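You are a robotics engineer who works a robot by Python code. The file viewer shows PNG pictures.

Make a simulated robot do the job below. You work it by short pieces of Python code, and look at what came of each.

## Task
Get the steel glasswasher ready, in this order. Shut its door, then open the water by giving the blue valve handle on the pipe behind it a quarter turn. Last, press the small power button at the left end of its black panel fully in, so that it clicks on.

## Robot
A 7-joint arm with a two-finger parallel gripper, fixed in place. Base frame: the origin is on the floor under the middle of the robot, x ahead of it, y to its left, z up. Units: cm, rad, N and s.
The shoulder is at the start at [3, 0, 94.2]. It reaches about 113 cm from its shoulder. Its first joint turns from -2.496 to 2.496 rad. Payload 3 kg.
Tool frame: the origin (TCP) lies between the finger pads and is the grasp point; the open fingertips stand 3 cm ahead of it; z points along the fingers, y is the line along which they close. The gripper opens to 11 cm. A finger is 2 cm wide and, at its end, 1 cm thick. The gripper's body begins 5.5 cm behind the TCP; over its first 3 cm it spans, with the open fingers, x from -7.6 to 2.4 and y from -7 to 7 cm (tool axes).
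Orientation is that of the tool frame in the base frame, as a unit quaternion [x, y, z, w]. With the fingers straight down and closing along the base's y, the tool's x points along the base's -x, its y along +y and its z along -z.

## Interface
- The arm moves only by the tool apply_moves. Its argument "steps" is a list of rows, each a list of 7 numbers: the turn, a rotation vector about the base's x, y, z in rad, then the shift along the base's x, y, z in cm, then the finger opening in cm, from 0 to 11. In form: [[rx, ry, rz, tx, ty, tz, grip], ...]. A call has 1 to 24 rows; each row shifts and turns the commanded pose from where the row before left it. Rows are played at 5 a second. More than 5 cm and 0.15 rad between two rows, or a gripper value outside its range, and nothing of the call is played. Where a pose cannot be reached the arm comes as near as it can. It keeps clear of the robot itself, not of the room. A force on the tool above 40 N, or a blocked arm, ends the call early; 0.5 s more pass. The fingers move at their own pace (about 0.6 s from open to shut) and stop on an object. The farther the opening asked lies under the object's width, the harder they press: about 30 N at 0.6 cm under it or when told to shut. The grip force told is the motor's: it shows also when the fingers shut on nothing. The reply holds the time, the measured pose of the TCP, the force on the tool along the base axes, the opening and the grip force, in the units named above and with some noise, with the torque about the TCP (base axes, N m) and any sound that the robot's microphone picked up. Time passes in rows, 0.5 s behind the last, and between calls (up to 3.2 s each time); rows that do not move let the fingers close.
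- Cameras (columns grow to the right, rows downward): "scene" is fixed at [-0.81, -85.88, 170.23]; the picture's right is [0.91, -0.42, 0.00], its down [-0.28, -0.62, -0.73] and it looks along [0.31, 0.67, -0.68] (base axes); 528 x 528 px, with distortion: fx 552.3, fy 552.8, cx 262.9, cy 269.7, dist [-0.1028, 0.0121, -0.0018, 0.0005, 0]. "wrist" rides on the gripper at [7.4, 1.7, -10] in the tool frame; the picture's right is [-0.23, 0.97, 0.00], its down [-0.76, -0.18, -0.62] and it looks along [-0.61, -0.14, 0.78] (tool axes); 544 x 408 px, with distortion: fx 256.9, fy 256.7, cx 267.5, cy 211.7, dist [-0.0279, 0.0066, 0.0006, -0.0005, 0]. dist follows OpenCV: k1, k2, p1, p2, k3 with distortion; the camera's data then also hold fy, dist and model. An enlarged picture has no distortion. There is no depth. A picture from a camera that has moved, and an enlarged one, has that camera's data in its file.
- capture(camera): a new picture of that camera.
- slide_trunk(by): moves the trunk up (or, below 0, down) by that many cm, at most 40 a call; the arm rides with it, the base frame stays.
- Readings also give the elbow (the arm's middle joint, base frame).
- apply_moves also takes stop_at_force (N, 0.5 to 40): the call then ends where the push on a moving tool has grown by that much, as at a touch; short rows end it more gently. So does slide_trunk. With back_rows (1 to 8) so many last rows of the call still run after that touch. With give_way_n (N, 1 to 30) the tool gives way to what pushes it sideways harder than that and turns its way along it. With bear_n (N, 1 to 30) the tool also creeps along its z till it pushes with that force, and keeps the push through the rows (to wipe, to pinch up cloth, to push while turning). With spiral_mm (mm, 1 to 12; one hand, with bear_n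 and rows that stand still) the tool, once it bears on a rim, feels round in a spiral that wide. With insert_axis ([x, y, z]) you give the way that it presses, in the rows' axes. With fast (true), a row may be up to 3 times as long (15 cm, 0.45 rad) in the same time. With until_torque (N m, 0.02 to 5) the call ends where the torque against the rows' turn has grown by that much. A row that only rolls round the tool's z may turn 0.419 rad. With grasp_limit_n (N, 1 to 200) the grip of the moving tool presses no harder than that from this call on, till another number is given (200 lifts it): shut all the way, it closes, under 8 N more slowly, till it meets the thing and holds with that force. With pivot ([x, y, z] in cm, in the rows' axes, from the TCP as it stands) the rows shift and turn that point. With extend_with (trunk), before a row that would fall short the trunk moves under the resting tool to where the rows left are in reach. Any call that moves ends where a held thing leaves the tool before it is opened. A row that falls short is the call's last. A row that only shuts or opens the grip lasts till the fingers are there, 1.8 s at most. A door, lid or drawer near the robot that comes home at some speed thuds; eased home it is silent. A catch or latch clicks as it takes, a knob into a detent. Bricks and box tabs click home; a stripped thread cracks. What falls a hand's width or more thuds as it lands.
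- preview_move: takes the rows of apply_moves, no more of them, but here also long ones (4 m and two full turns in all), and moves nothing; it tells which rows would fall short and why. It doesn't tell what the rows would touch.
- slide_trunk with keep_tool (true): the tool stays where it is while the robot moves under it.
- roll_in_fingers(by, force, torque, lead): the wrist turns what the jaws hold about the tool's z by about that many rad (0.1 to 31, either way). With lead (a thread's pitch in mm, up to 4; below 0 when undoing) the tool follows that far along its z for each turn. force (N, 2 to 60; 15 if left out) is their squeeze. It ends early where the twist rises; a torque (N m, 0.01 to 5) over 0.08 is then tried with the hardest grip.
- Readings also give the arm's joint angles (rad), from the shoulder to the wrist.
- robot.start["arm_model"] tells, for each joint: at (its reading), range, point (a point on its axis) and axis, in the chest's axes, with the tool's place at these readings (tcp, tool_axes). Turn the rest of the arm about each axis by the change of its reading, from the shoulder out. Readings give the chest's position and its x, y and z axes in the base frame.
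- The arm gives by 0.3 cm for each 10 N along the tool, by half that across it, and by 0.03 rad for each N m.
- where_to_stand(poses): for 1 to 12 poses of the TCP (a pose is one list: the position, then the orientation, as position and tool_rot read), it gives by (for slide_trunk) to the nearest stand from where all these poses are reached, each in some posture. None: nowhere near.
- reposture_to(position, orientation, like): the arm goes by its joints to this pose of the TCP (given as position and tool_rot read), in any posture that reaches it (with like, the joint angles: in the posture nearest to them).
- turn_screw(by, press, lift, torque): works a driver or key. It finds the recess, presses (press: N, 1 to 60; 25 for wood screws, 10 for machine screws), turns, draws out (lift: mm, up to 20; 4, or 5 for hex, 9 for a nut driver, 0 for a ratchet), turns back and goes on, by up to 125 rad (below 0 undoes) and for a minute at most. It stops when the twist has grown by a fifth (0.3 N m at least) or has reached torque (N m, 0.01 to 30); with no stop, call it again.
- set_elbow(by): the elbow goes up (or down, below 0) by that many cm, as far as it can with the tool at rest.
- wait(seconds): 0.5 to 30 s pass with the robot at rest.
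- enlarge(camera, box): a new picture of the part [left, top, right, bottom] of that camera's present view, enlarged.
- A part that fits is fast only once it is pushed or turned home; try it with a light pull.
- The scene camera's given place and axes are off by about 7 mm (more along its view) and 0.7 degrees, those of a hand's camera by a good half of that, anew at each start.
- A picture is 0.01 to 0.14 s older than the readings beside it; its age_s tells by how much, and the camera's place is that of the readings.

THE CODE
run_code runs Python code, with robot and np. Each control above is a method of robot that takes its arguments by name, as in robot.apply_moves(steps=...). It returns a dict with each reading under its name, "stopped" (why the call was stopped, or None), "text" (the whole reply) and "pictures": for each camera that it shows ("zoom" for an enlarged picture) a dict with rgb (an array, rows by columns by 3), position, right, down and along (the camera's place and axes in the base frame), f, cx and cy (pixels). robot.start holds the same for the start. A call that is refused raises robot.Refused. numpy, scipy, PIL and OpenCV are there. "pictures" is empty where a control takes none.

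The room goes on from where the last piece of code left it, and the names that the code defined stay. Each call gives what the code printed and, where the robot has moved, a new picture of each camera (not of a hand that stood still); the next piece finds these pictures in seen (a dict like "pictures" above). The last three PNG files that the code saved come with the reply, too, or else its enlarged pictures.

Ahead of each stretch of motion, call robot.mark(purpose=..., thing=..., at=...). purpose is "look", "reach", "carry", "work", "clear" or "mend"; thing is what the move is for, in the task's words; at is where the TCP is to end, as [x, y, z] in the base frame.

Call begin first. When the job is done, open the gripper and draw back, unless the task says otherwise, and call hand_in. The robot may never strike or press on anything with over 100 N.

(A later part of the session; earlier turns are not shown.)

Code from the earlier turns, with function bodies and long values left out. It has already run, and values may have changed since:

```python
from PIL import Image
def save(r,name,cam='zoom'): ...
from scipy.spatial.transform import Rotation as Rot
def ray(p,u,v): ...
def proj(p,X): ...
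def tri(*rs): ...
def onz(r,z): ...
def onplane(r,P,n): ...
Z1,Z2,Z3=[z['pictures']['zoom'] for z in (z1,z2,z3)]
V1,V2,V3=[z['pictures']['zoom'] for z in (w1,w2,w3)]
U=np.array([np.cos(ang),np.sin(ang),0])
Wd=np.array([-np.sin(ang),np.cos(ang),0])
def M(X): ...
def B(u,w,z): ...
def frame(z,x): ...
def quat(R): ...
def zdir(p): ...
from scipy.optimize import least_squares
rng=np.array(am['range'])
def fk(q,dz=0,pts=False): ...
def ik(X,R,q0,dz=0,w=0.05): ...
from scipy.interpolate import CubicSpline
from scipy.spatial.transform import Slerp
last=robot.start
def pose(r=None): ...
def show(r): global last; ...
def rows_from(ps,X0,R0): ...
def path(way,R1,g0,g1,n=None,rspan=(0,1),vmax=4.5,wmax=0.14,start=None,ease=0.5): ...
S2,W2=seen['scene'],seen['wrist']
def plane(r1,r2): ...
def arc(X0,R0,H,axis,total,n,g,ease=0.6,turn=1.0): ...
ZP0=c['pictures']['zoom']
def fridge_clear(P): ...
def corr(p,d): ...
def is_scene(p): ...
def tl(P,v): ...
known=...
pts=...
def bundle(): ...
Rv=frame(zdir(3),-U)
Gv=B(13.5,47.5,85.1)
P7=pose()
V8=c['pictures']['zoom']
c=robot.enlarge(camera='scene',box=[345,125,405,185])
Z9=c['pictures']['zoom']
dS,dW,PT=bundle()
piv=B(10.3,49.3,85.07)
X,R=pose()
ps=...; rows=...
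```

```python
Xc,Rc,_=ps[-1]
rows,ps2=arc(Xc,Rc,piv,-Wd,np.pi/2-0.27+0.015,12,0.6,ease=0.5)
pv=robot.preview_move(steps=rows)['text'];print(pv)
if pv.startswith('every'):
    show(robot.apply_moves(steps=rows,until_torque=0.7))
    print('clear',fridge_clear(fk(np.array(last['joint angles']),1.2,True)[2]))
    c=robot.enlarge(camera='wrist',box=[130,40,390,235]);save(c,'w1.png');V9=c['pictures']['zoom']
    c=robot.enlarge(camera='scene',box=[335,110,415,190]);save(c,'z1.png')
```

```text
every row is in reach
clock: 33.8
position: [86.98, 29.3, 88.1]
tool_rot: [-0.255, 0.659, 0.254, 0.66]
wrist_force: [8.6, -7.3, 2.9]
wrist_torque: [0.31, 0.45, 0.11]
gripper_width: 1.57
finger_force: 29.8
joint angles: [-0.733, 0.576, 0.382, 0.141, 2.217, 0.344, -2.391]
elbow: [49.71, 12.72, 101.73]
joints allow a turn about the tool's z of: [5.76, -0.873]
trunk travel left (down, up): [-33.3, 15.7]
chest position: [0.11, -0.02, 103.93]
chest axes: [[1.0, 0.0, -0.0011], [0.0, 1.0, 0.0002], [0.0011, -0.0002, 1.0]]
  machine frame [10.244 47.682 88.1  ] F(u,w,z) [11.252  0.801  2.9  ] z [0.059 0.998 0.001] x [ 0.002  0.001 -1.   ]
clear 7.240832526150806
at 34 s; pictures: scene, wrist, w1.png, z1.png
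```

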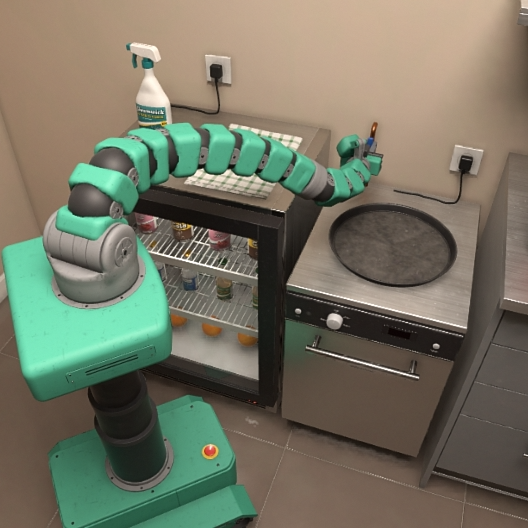

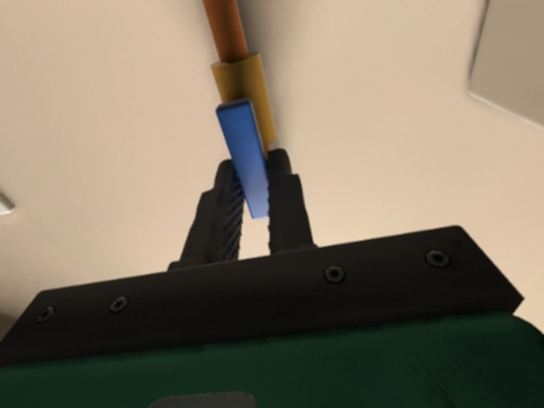

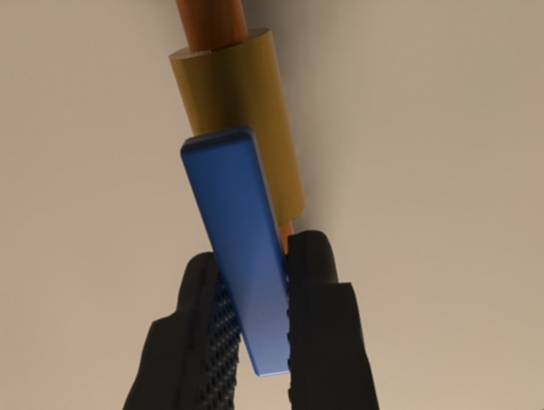

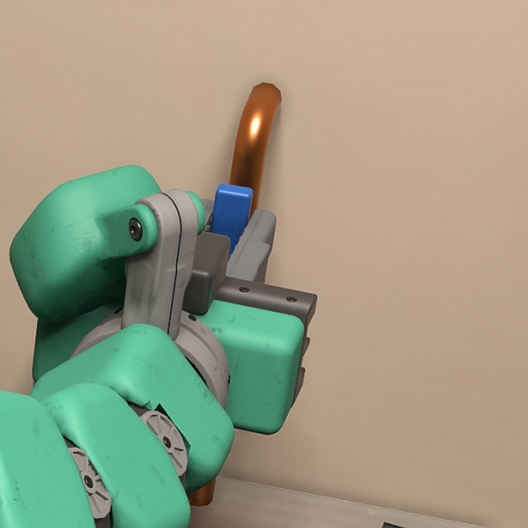

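```python
def ik2(X,R,q0,dz,wt=np.ones(7)):
    def f(q):
        Y,T=fk(q,dz);return np.r_[Y-X,30*Rot.from_matrix(T@R.T).as_rotvec(),0.5*(q-q0)*wt]
    s=least_squares(f,np.clip(q0,rng[:,0]+1e-4,rng[:,1]-1e-4),bounds=(rng[:,0],rng[:,1]))
    return s.x,np.linalg.norm(s.fun[:6])
q=np.array([-0.272,0.562,0.108,0.154,2.187,0.318,-1.169])
for X,R,g in ps2: q,e=ik2(X,R,q,1.2)
print('emulated',q,'real',last['joint angles'])
qn=np.array(last['joint angles'])
print(np.array([M(p) for p in fk(qn,1.43,True)[2][5:]]))
Xf,e=tri(ray(corr(Z3,dS),55,152),ray(corr(V3,dW),417,67));print('fridge corner',M(Xf),e)
btn=onplane(ray(corr(ZP0,dS),166,248),PT['start']+0.15*Wd,Wd);print('button',M(btn), 'dia',np.linalg.norm(onplane(ray(corr(ZP0,dS),149,244),btn,Wd)-onplane(ray(corr(ZP0,dS),184,252),btn,Wd)))
X,R=pose()
Rb=frame(zdir(10),-U);preb=btn-8.5*Rb[:,2]
def path2(keys,g,vmax=4.5,wmax=0.14,ease=0.5,start=None):
    from scipy.spatial.transform import RotationSpline
    X0,R0=start or pose()
    P=np.array([X0]+[k[0] for k in keys]);Rs=Rot.from_matrix([R0]+[k[1] for k in keys])
    d=np.maximum(np.linalg.norm(np.diff(P,axis=0),axis=1)/vmax,(Rs[1:]*Rs[:-1].inv()).magnitude()/wmax)
    s=np.r_[0,np.cumsum(d)];s/=s[-1];cs=CubicSpline(s,P,bc_type='natural');sl=Slerp(s,Rs)
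    for k in range(2,80):
        t=np.arange(1,k+1)/k;t=np.clip((1-ease)*t+ease*(3*t**2-2*t**3),0,1)
        ps=[(cs(a),sl(a).as_matrix(),float(np.interp(a,s,g))) for a in t]
        rows=rows_from(ps,X0,R0);A=np.array(rows)
        if np.linalg.norm(A[:,:3],axis=1).max()<=wmax and np.linalg.norm(A[:,3:6],axis=1).max()<=vmax: break
    return rows,ps
def fr(p,roll): r=np.radians(roll);return frame(zdir(p),-U)@Rot.from_rotvec([0,0,-r]).as_matrix()
keys=[(B(10.3,43,88.8),fr(6,90)),(B(13,22,89),fr(24,52)),(B(11,-2,83),fr(25,18)),(B(7.5,-9.5,73),fr(17,5)),(preb,Rb)]
rows,ps=path2(keys,[3.8,3.8,2.5,0,0,0],ease=0.4,vmax=4.8,wmax=0.145)
print(len(rows))
q=qn
for X,R,g in ps:
    q,e=ik2(X,R,q,1.3);print(M(X),q,round(e,2),round(fridge_clear(fk(q,1.3,True)[2]),1))
print(robot.preview_move(steps=rows)['text'])
```

```text
emulated [-0.89   0.632  0.467  0.082  2.232  0.334 -2.204] real [-0.733, 0.576, 0.382, 0.141, 2.217, 0.344, -2.391]
[[-19.8    -3.241 110.049]
 [-14.568   1.365 108.244]
 [ -9.503   5.674 105.483]
 [ -4.705   9.6   101.822]
 [ -0.269  13.065  97.333]
 [  3.625  16.106  93.392]
 [  7.074  21.494  90.088]
 [  9.132  28.173  88.356]
 [  9.487  34.162  88.392]
 [ 10.292  47.738  88.474]]
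fridge corner [-2.993  9.674 88.633] [0.16, 0.16]
button [ 3.987  0.013 64.412] dia 1.6005351645538324
20
[10.25  45.222 88.483] [-0.728  0.538  0.419  0.179  2.062  0.353 -2.418] 0.0 9.5
[10.325 42.439 88.872] [-0.696  0.497  0.446  0.217  1.906  0.351 -2.445] 0.0 12.0
[10.549 39.473 89.185] [-0.653  0.457  0.469  0.258  1.819  0.339 -2.455] 0.0 12.8
[10.93  36.379 89.387] [-0.586  0.422  0.48   0.296  1.739  0.32  -2.445] 0.0 13.4
[11.437 33.168 89.464] [-0.501  0.393  0.481  0.33   1.671  0.299 -2.409] 0.0 13.9
[12.008 29.815 89.417] [-0.402  0.37   0.47   0.361  1.61   0.278 -2.347] 0.0 14.5
[12.555 26.264 89.262] [-0.291  0.351  0.448  0.389  1.555  0.259 -2.259] 0.0 15.1
[12.968 22.435 89.029] [-0.17   0.336  0.415  0.415  1.501  0.244 -2.15 ] 0.0 15.5
[13.143 18.263 88.733] [-0.064  0.327  0.415  0.443  1.457  0.242 -2.107] 0.0 15.6
[13.062 13.847 88.278] [ 0.053  0.321  0.413  0.47   1.412  0.241 -2.073] 0.0 15.6
[12.75   9.354 87.525] [ 0.177  0.32   0.405  0.494  1.368  0.242 -2.035] 0.0 15.2
[12.24   4.957 86.346] [ 0.302  0.325  0.389  0.514  1.326  0.246 -1.996] 0.0 14.7
[11.571  0.816 84.64 ] [ 0.419  0.338  0.369  0.528  1.287  0.252 -1.957] 0.0 14.1
[10.787 -2.928 82.345] [ 0.522  0.36   0.348  0.532  1.248  0.267 -1.927] 0.0 13.7
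[ 9.9   -6.066 79.542] [ 0.606  0.396  0.328  0.524  1.202  0.297 -1.916] 0.0 14.0
[ 8.874 -8.292 76.498] [ 0.656  0.434  0.316  0.51   1.172  0.327 -1.903] 0.0 14.4
[ 7.698 -9.425 73.465] [ 0.669  0.472  0.311  0.493  1.162  0.355 -1.893] 0.0 14.2
[ 6.408 -9.502 70.628] [ 0.648  0.512  0.307  0.473  1.172  0.39  -1.896] 0.0 13.4
[ 5.131 -8.997 68.083] [ 0.612  0.548  0.3    0.453  1.204  0.426 -1.9  ] 0.0 12.2
[ 3.987 -8.358 65.888] [ 0.576  0.58   0.288  0.434  1.247  0.459 -1.899] 0.0 11.0
every row is in reach
at 34 s; pictures: scene, wrist
```

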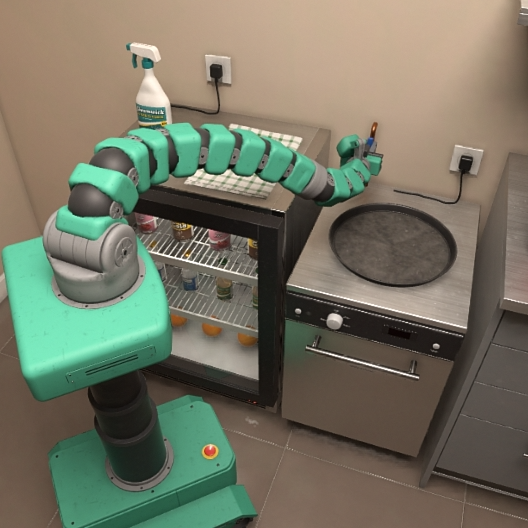

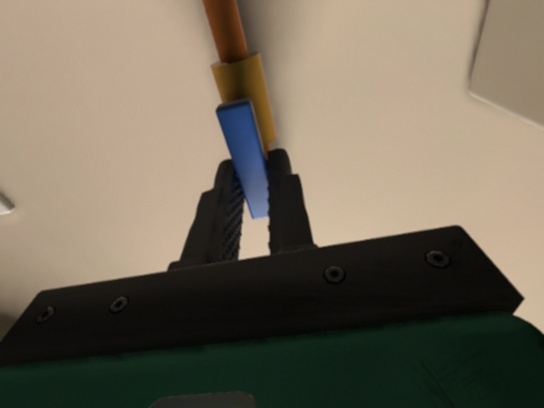

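```python
k0=(B(10.3,42.5,88.8),fr(7,90))
robot.mark(purpose='clear',thing='blue valve handle',at=list(map(float,k0[0])))
rows,ps=path2([k0],[3.8,3.8],vmax=2.3,ease=0.5)
show(robot.apply_moves(steps=[[0,0,0,0,0,0,3.8]]+rows))
cl=fridge_clear(fk(np.array(last['joint angles']),1.3,True)[2]);print('clear',cl)
c=robot.enlarge(camera='scene',box=[335,110,415,190]);save(c,'z1.png');ZV2=c['pictures']['zoom']
c=robot.enlarge(camera='wrist',box=[130,40,390,235]);save(c,'w1.png');V10=c['pictures']['zoom']
im=V10['rgb'].astype(int);m=(im[...,2]>im[...,0]+25);vv,uu=np.nonzero(m)
Pm=np.array([M(onplane(ray(corr(V10,dW),a_,b_),B(0,48.95,0),Wd)) for a_,b_ in zip(uu[::7],vv[::7])])
k=(Pm[:,2]>85)&(Pm[:,2]<90);tilt=np.degrees(np.arctan(np.polyfit(Pm[k,2],Pm[k,0],1)[0]));print('handle tilt from vertical',tilt)
if cl>9 and abs(tilt)<4:
    robot.mark(purpose='reach',thing='power button',at=list(map(float,preb)))
    rows,ps=path2(keys[1:],[3.8,2.5,0,0,0],ease=0.5,vmax=4.8,wmax=0.145)
    pv=robot.preview_move(steps=rows)['text'];print(len(rows),pv)
    if pv.startswith('every'):
        show(robot.apply_moves(steps=rows))
        c=robot.enlarge(camera='wrist',box=[160,40,360,190]);save(c,'w2.png');V11=c['pictures']['zoom'];P11=pose()
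```

```text
clock: 36.1
position: [83.21, 25.87, 88.48]
tool_rot: [-0.296, 0.688, 0.253, 0.612]
wrist_force: [0.5, 1.0, 0.2]
wrist_torque: [-0.01, 0.04, -0.03]
gripper_width: 3.8
finger_force: 0.1
joint angles: [-0.747, 0.503, 0.471, 0.206, 1.888, 0.349, -2.438]
elbow: [48.7, 8.36, 107.28]
joints allow a turn about the tool's z of: [5.585, -1.047]
trunk travel left (down, up): [-33.4, 15.6]
chest position: [0.08, -0.0, 103.93]
chest axes: [[1.0, 0.0, -0.0008], [0.0, 1.0, 0.0], [0.0008, 0.0, 1.0]]
  machine frame [ 9.95  42.593 88.48 ] F(u,w,z) [-0.342  1.064  0.2  ] z [-0.002  0.992 -0.122] x [ 0.015 -0.122 -0.992]
clear 11.481618839802916
handle tilt from vertical 0.2107026744337958
19 every row is in reach
clock: 41.0
position: [43.45, -6.47, 65.94]
tool_rot: [0.289, 0.709, 0.596, 0.244]
wrist_force: [-0.3, 0.8, 0.3]
wrist_torque: [-0.01, -0.01, -0.01]
gripper_width: 0.01
finger_force: 23.6
joint angles: [0.487, 0.585, 0.351, 0.426, 1.199, 0.469, -1.873]
elbow: [28.3, -31.19, 92.49]
joints allow a turn about the tool's z of: [4.887, -1.222]
trunk travel left (down, up): [-33.4, 15.6]
chest position: [0.09, -0.06, 104.02]
chest axes: [[1.0, 0.0, -0.0005], [0.0, 1.0, 0.0001], [0.0005, -0.0001, 1.0]]
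  machine frame [ 4.17  -8.331 65.94 ] F(u,w,z) [-0.774  0.362  0.3  ] z [ 0.001  0.985 -0.171] x [-1.     0.    -0.002]
at 41 s; pictures: scene, wrist, z1.png, w1.png, w2.png
```

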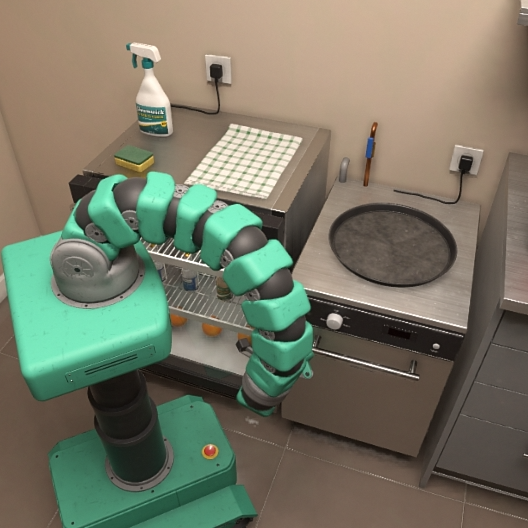

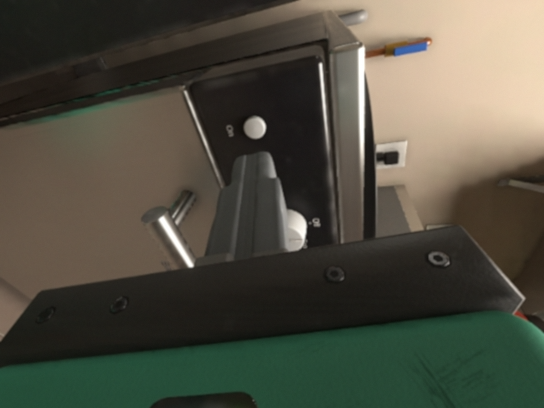

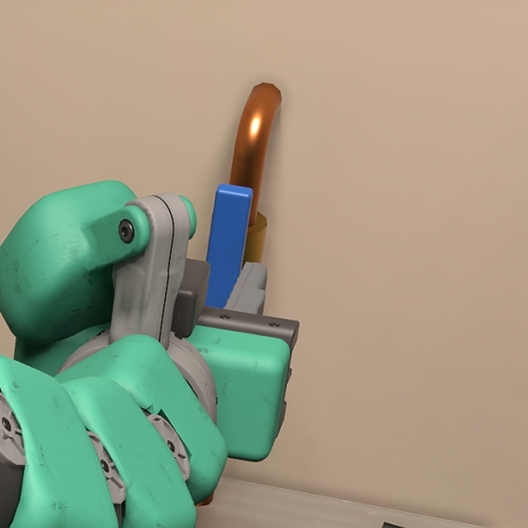

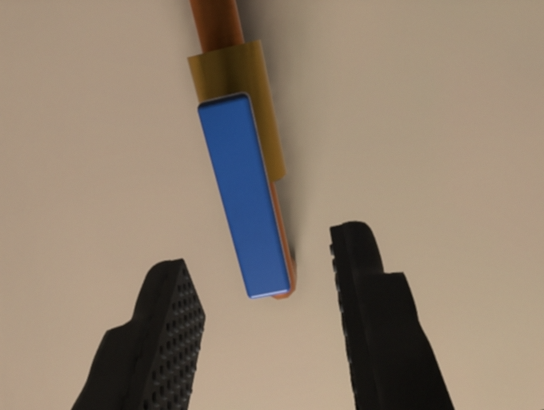

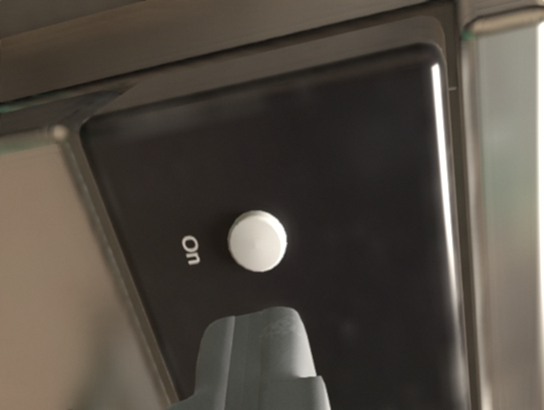

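```python
W11=seen['wrist']
Xb,e=tri(ray(corr(ZP0,dS),166,248),ray(corr(V11,dW),256,245));print(M(Xb),e)
pts['btn']=[(ZP0,(166,248),2),(V11,(256,245),2.5)]
pts['FL'].append((W11,(363,45),2.5))
pts['barL']=[(ZP0,(214,471),4),(W11,(154,214),2)]
known.append((V11,tl(P11,(0.97,0,3)),(250,313),3))
dS,dW,PT=bundle()
X,R=P11;print('button in tool',R.T@(PT['btn']-X))
print('dia',np.linalg.norm(onplane(ray(corr(V11,dW),228,247),PT['btn'],Wd)-onplane(ray(corr(V11,dW),286,237),PT['btn'],Wd)))
qn=np.array(last['joint angles']);print('clear',fridge_clear(fk(qn,1.4,True)[2]))
for p in (3,5,10):
    Rp=frame(zdir(p),-U);q,e=ik2(PT['btn']-2.4*Rp[:,2],Rp,qn,1.4);print(p,q,e,fridge_clear(fk(q,1.4,True)[2]))
print(np.array([M(p) for p in fk(q,1.4,True)[2]]))
```

```text
[ 3.865  0.398 64.037] [0.04, 0.04]
scene [0.223 0.348 0.401] [-0.143  0.396 -0.323] wrist [-0.383  0.862 -0.001] [0.512 0.045 0.205]
[ 0.4  0.6  0.7 -0.2  0.7 -0.3 -1.   2.2 -0.   1.3  0.1  0.5 -0.5 -0.5
  0.3 -0.8  0.1 -0.6  0.2  1.1  0.5  0.6 -0.5  0.2 -0.1  0.3  0.7  0.1
  1.8  2.6 -0.5  0.  -0.7  0.4  0.8 -0.3  0.1  0.5 -0.3 -0.2  0.2  0.7
 -3.5  1.  -0.5  0.5  0.5 -0.  -0.3  0.1  0.  -0.2 -0.5  0.1  0.3  0.1
  0.1 -0.6  0.  -0.6 -0.9  0.9  0.3 -0.4  0.3 -0.8 -0.9  0.7 -0.1  0.3
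  1.1 -0.1  0.1 -0.1 -0.2 -0.2  0.7  0.4 -0.4 -0.1 -0.2  0.   0.3  0.2
 -0.2 -0.1 -0.1  0.3 -0.7  0.2  0.7 -0.2  0.2 -0.3 -0.7 -0.   0.   0.
  0.  -0.1 -0.2 -0.2 -0.2  0.3  0.1  0.1  0.1 -0.2 -0.2 -0.3 -0.1  0.2
  0.1 -0.6 -0.4  0.3  0.2 -0.5  0.1 -0.1  0.8  0.3]
FL [ 0.124  1.441 71.884]
FR [45.629  1.178 71.837]
door [ 45.473 -28.273  59.657]
barR [ 37.754 -25.756  45.913]
LT [ 9.428 48.805 85.906]
LB [ 9.431 49.02  84.336]
RT [15.855 48.89  85.828]
RB [15.885 48.989 84.304]
brass [10.405 52.454 87.304]
pipe [10.37  52.447 72.039]
start [39.904 -0.182 64.223]
sockBL [34.355 54.078 82.012]
sockBR [42.242 53.317 82.228]
sockTR [42.298 53.273 90.577]
btn [ 3.853  0.386 64.074]
barL [ 7.792 -3.994 55.482]
button in tool [ 0.323 -0.345  8.908]
dia 1.6903394718674953
clear 10.858312989575236
3 [ 0.367  0.627  0.267  0.394  1.441  0.547 -1.86 ] 0.0036306354939931694 6.831773938639759
5 [ 0.358  0.618  0.28   0.402  1.434  0.531 -1.867] 0.0035345641394858157 6.829721921795134
10 [ 0.337  0.594  0.312  0.423  1.419  0.49  -1.883] 0.003416277594393113 6.819978298615355
[[-29.293 -32.045 104.04 ]
 [-25.641 -30.336 110.005]
 [-19.59  -27.504 112.689]
 [-13.215 -24.521 111.172]
 [ -6.211 -23.687 109.728]
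 [  0.744 -25.083 108.497]
 [  6.523 -26.619 104.487]
 [ 10.107 -28.026  98.403]
 [ 10.866 -29.056  91.317]
 [  8.665 -29.526  84.478]
 [  6.733 -29.94   78.475]
 [  4.896 -26.978  72.175]
 [  3.854 -21.282  67.896]
 [  3.854 -15.373  66.854]
 [  3.853  -1.98   64.492]]
at 41 s; pictures: none, as the robot has not moved
```

```python
Rp=frame(zdir(4),-U);touch=PT['btn']-3.0*Rp[:,2]
robot.mark(purpose='reach',thing='power button',at=list(map(float,touch-1.0*Wd)))
rows,ps=path2([(touch-1.0*Wd,Rp)],[0,0],vmax=2.0,ease=0.7)
show(robot.apply_moves(steps=rows))
c=robot.enlarge(camera='wrist',box=[190,90,320,190]);save(c,'w1.png');V12=c['pictures']['zoom']
X,R=pose();off=M(PT['btn'])-M(X+3*R[:,2]);print('tip to button',off,proj(corr(V12,dW),[PT['btn']]))
if abs(off[0])<0.35 and abs(off[2])<0.35:
    robot.mark(purpose='work',thing='power button',at=list(map(float,touch+0.4*Wd)))
    rows=[[0,0,0,*map(float,0.2*Wd),0]]*12+[[0,0,0,*map(float,-1.0*Wd),0]]*2
    show(robot.apply_moves(steps=rows,stop_at_force=14,back_rows=2))
    c=robot.enlarge(camera='wrist',box=[160,40,360,190]);save(c,'w2.png')
    c=robot.enlarge(camera='scene',box=[280,270,480,400]);save(c,'z1.png')
```

```text
clock: 42.3
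position: [46.34, -2.8, 64.6]
tool_rot: [0.276, 0.676, 0.632, 0.26]
wrist_force: [-0.9, -0.5, 0.4]
wrist_torque: [0.03, -0.01, 0.03]
gripper_width: 0.01
finger_force: 23.1
joint angles: [0.368, 0.623, 0.304, 0.398, 1.374, 0.539, -1.869]
elbow: [32.23, -26.82, 89.09]
joints allow a turn about the tool's z of: [4.887, -1.222]
trunk travel left (down, up): [-33.4, 15.6]
chest position: [0.08, -0.06, 104.03]
chest axes: [[1.0, 0.0, -0.0005], [0.0, 1.0, 0.0], [0.0005, 0.0, 1.0]]
  machine frame [ 3.667 -3.687 64.6  ] F(u,w,z) [-0.293 -0.987  0.4  ] z [ 0.003  0.998 -0.066] x [-1.     0.003 -0.003]
tip to button [ 0.177  1.08  -0.328] [[270.796 305.179]]
clock: 45.6
position: [45.79, -3.5, 64.44]
tool_rot: [0.277, 0.676, 0.632, 0.259]
wrist_force: [-0.8, -0.4, -0.2]
wrist_torque: [0.0, 0.0, 0.0]
gripper_width: 0.01
finger_force: 23.3
joint angles: [0.374, 0.625, 0.314, 0.396, 1.347, 0.539, -1.864]
elbow: [31.83, -27.21, 88.97]
joints allow a turn about the tool's z of: [4.887, -1.222]
a touch in row 10; it went on from row 13
trunk travel left (down, up): [-33.5, 15.5]
chest position: [0.08, -0.06, 104.02]
chest axes: [[1.0, 0.0, -0.0005], [0.0, 1.0, 0.0001], [0.0005, -0.0001, 1.0]]
heard: click
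  machine frame [ 3.764 -4.572 64.44 ] F(u,w,z) [-0.292 -0.846 -0.2  ] z [ 0.003  0.998 -0.067] x [-1.     0.003 -0.   ]
at 46 s; pictures: scene, wrist, w1.png, w2.png, z1.png
```

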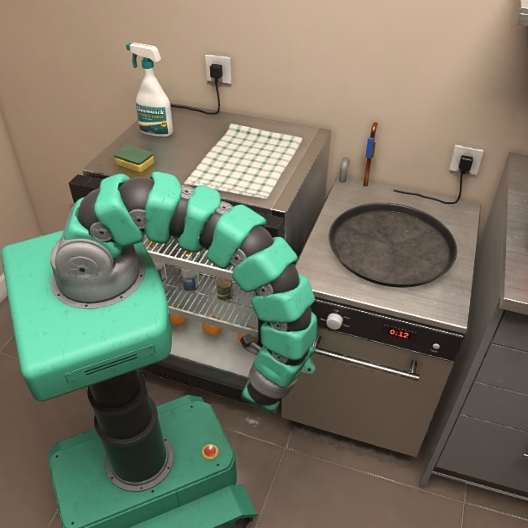

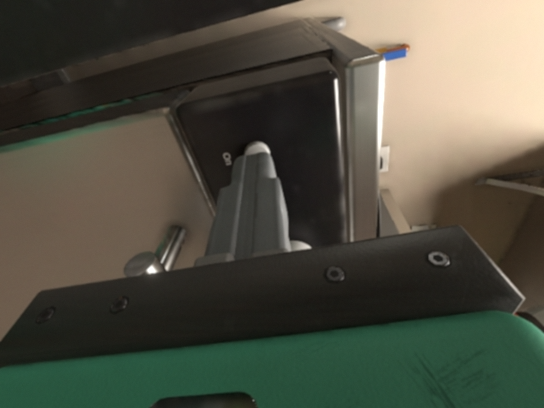

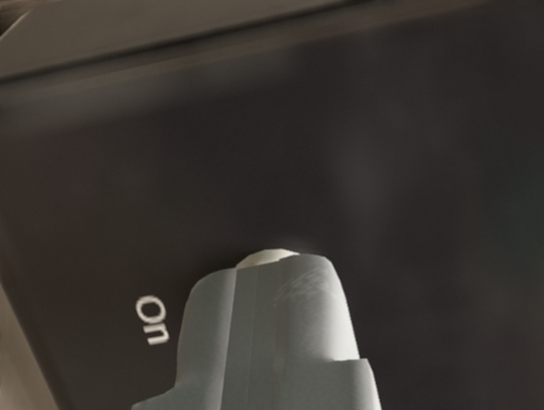

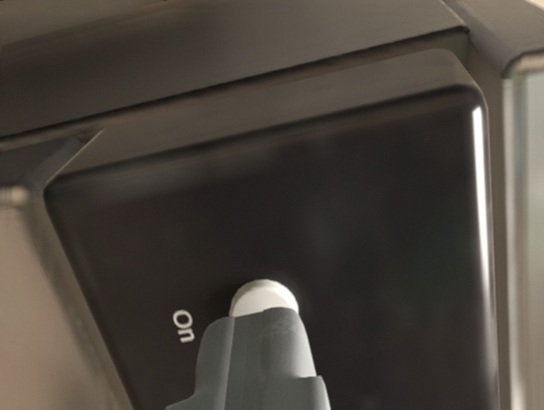

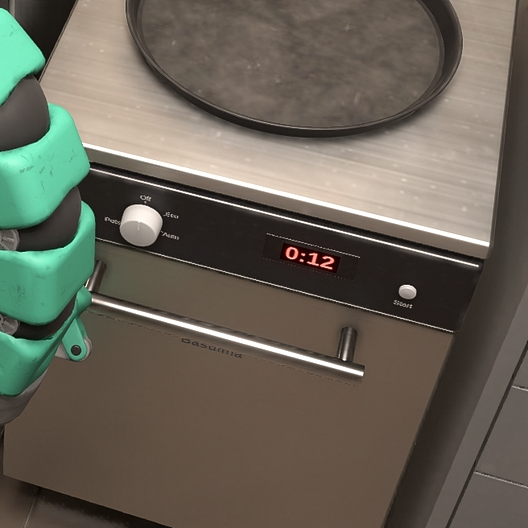

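```python
end=B(8,-19,72)
rows,ps=path2([(B(4.6,-10,66),fr(10,0)),(end,fr(25,0))],[0,2,8],vmax=3.6,ease=0.6)
pv=robot.preview_move(steps=rows)['text'];print(pv)
if pv.startswith('every'):
    robot.mark(purpose='clear',thing='power button',at=list(map(float,end)))
    show(robot.apply_moves(steps=rows))
    c=robot.enlarge(camera='scene',box=[260,110,510,400]);save(c,'z1.png')
    c=robot.capture(camera='scene')['pictures']['scene']['rgb']
    Image.fromarray(np.hstack([S2['rgb'][30:230,80:340],c[30:230,80:340]])).resize((1040,400)).save('z2.png')
```

```text
every row is in reach
clock: 47.4
position: [38.85, -16.96, 72.16]
tool_rot: [0.317, 0.782, 0.497, 0.201]
wrist_force: [-0.3, 0.0, 0.1]
wrist_torque: [-0.02, -0.02, -0.02]
gripper_width: 8.03
finger_force: 0.1
joint angles: [0.808, 0.456, 0.382, 0.478, 0.817, 0.298, -1.62]
elbow: [18.52, -38.87, 104.63]
joints allow a turn about the tool's z of: [4.712, -1.571]
trunk travel left (down, up): [-33.5, 15.5]
chest position: [0.06, -0.07, 104.02]
chest axes: [[1.0, 0.0, -0.0003], [0.0, 1.0, 0.0001], [0.0003, -0.0001, 1.0]]
  machine frame [  8.223 -19.045  72.16 ] F(u,w,z) [-0.214 -0.21   0.1  ] z [-0.005  0.905 -0.425] x [-1.    -0.005  0.001]
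at 47 s; pictures: scene, wrist, z1.png, z2.png
```

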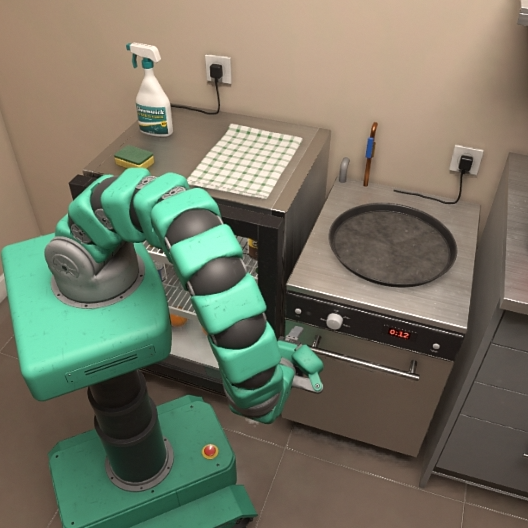

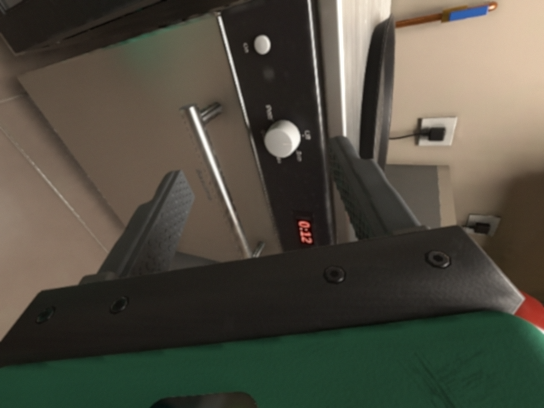

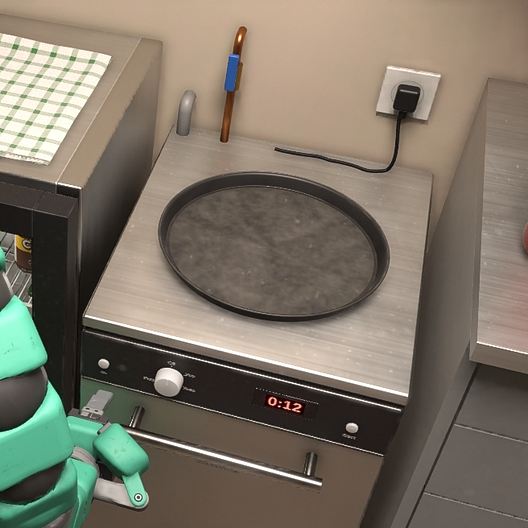

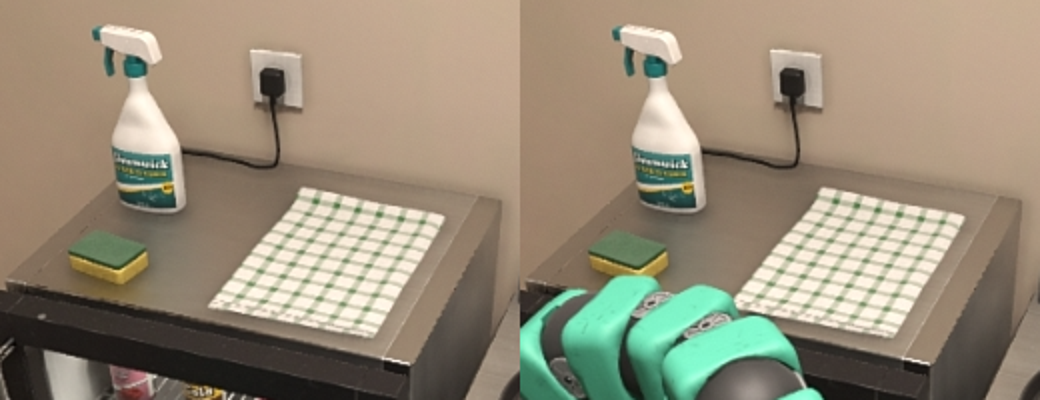

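Request:
hand_in()

```text
Handed in.
```

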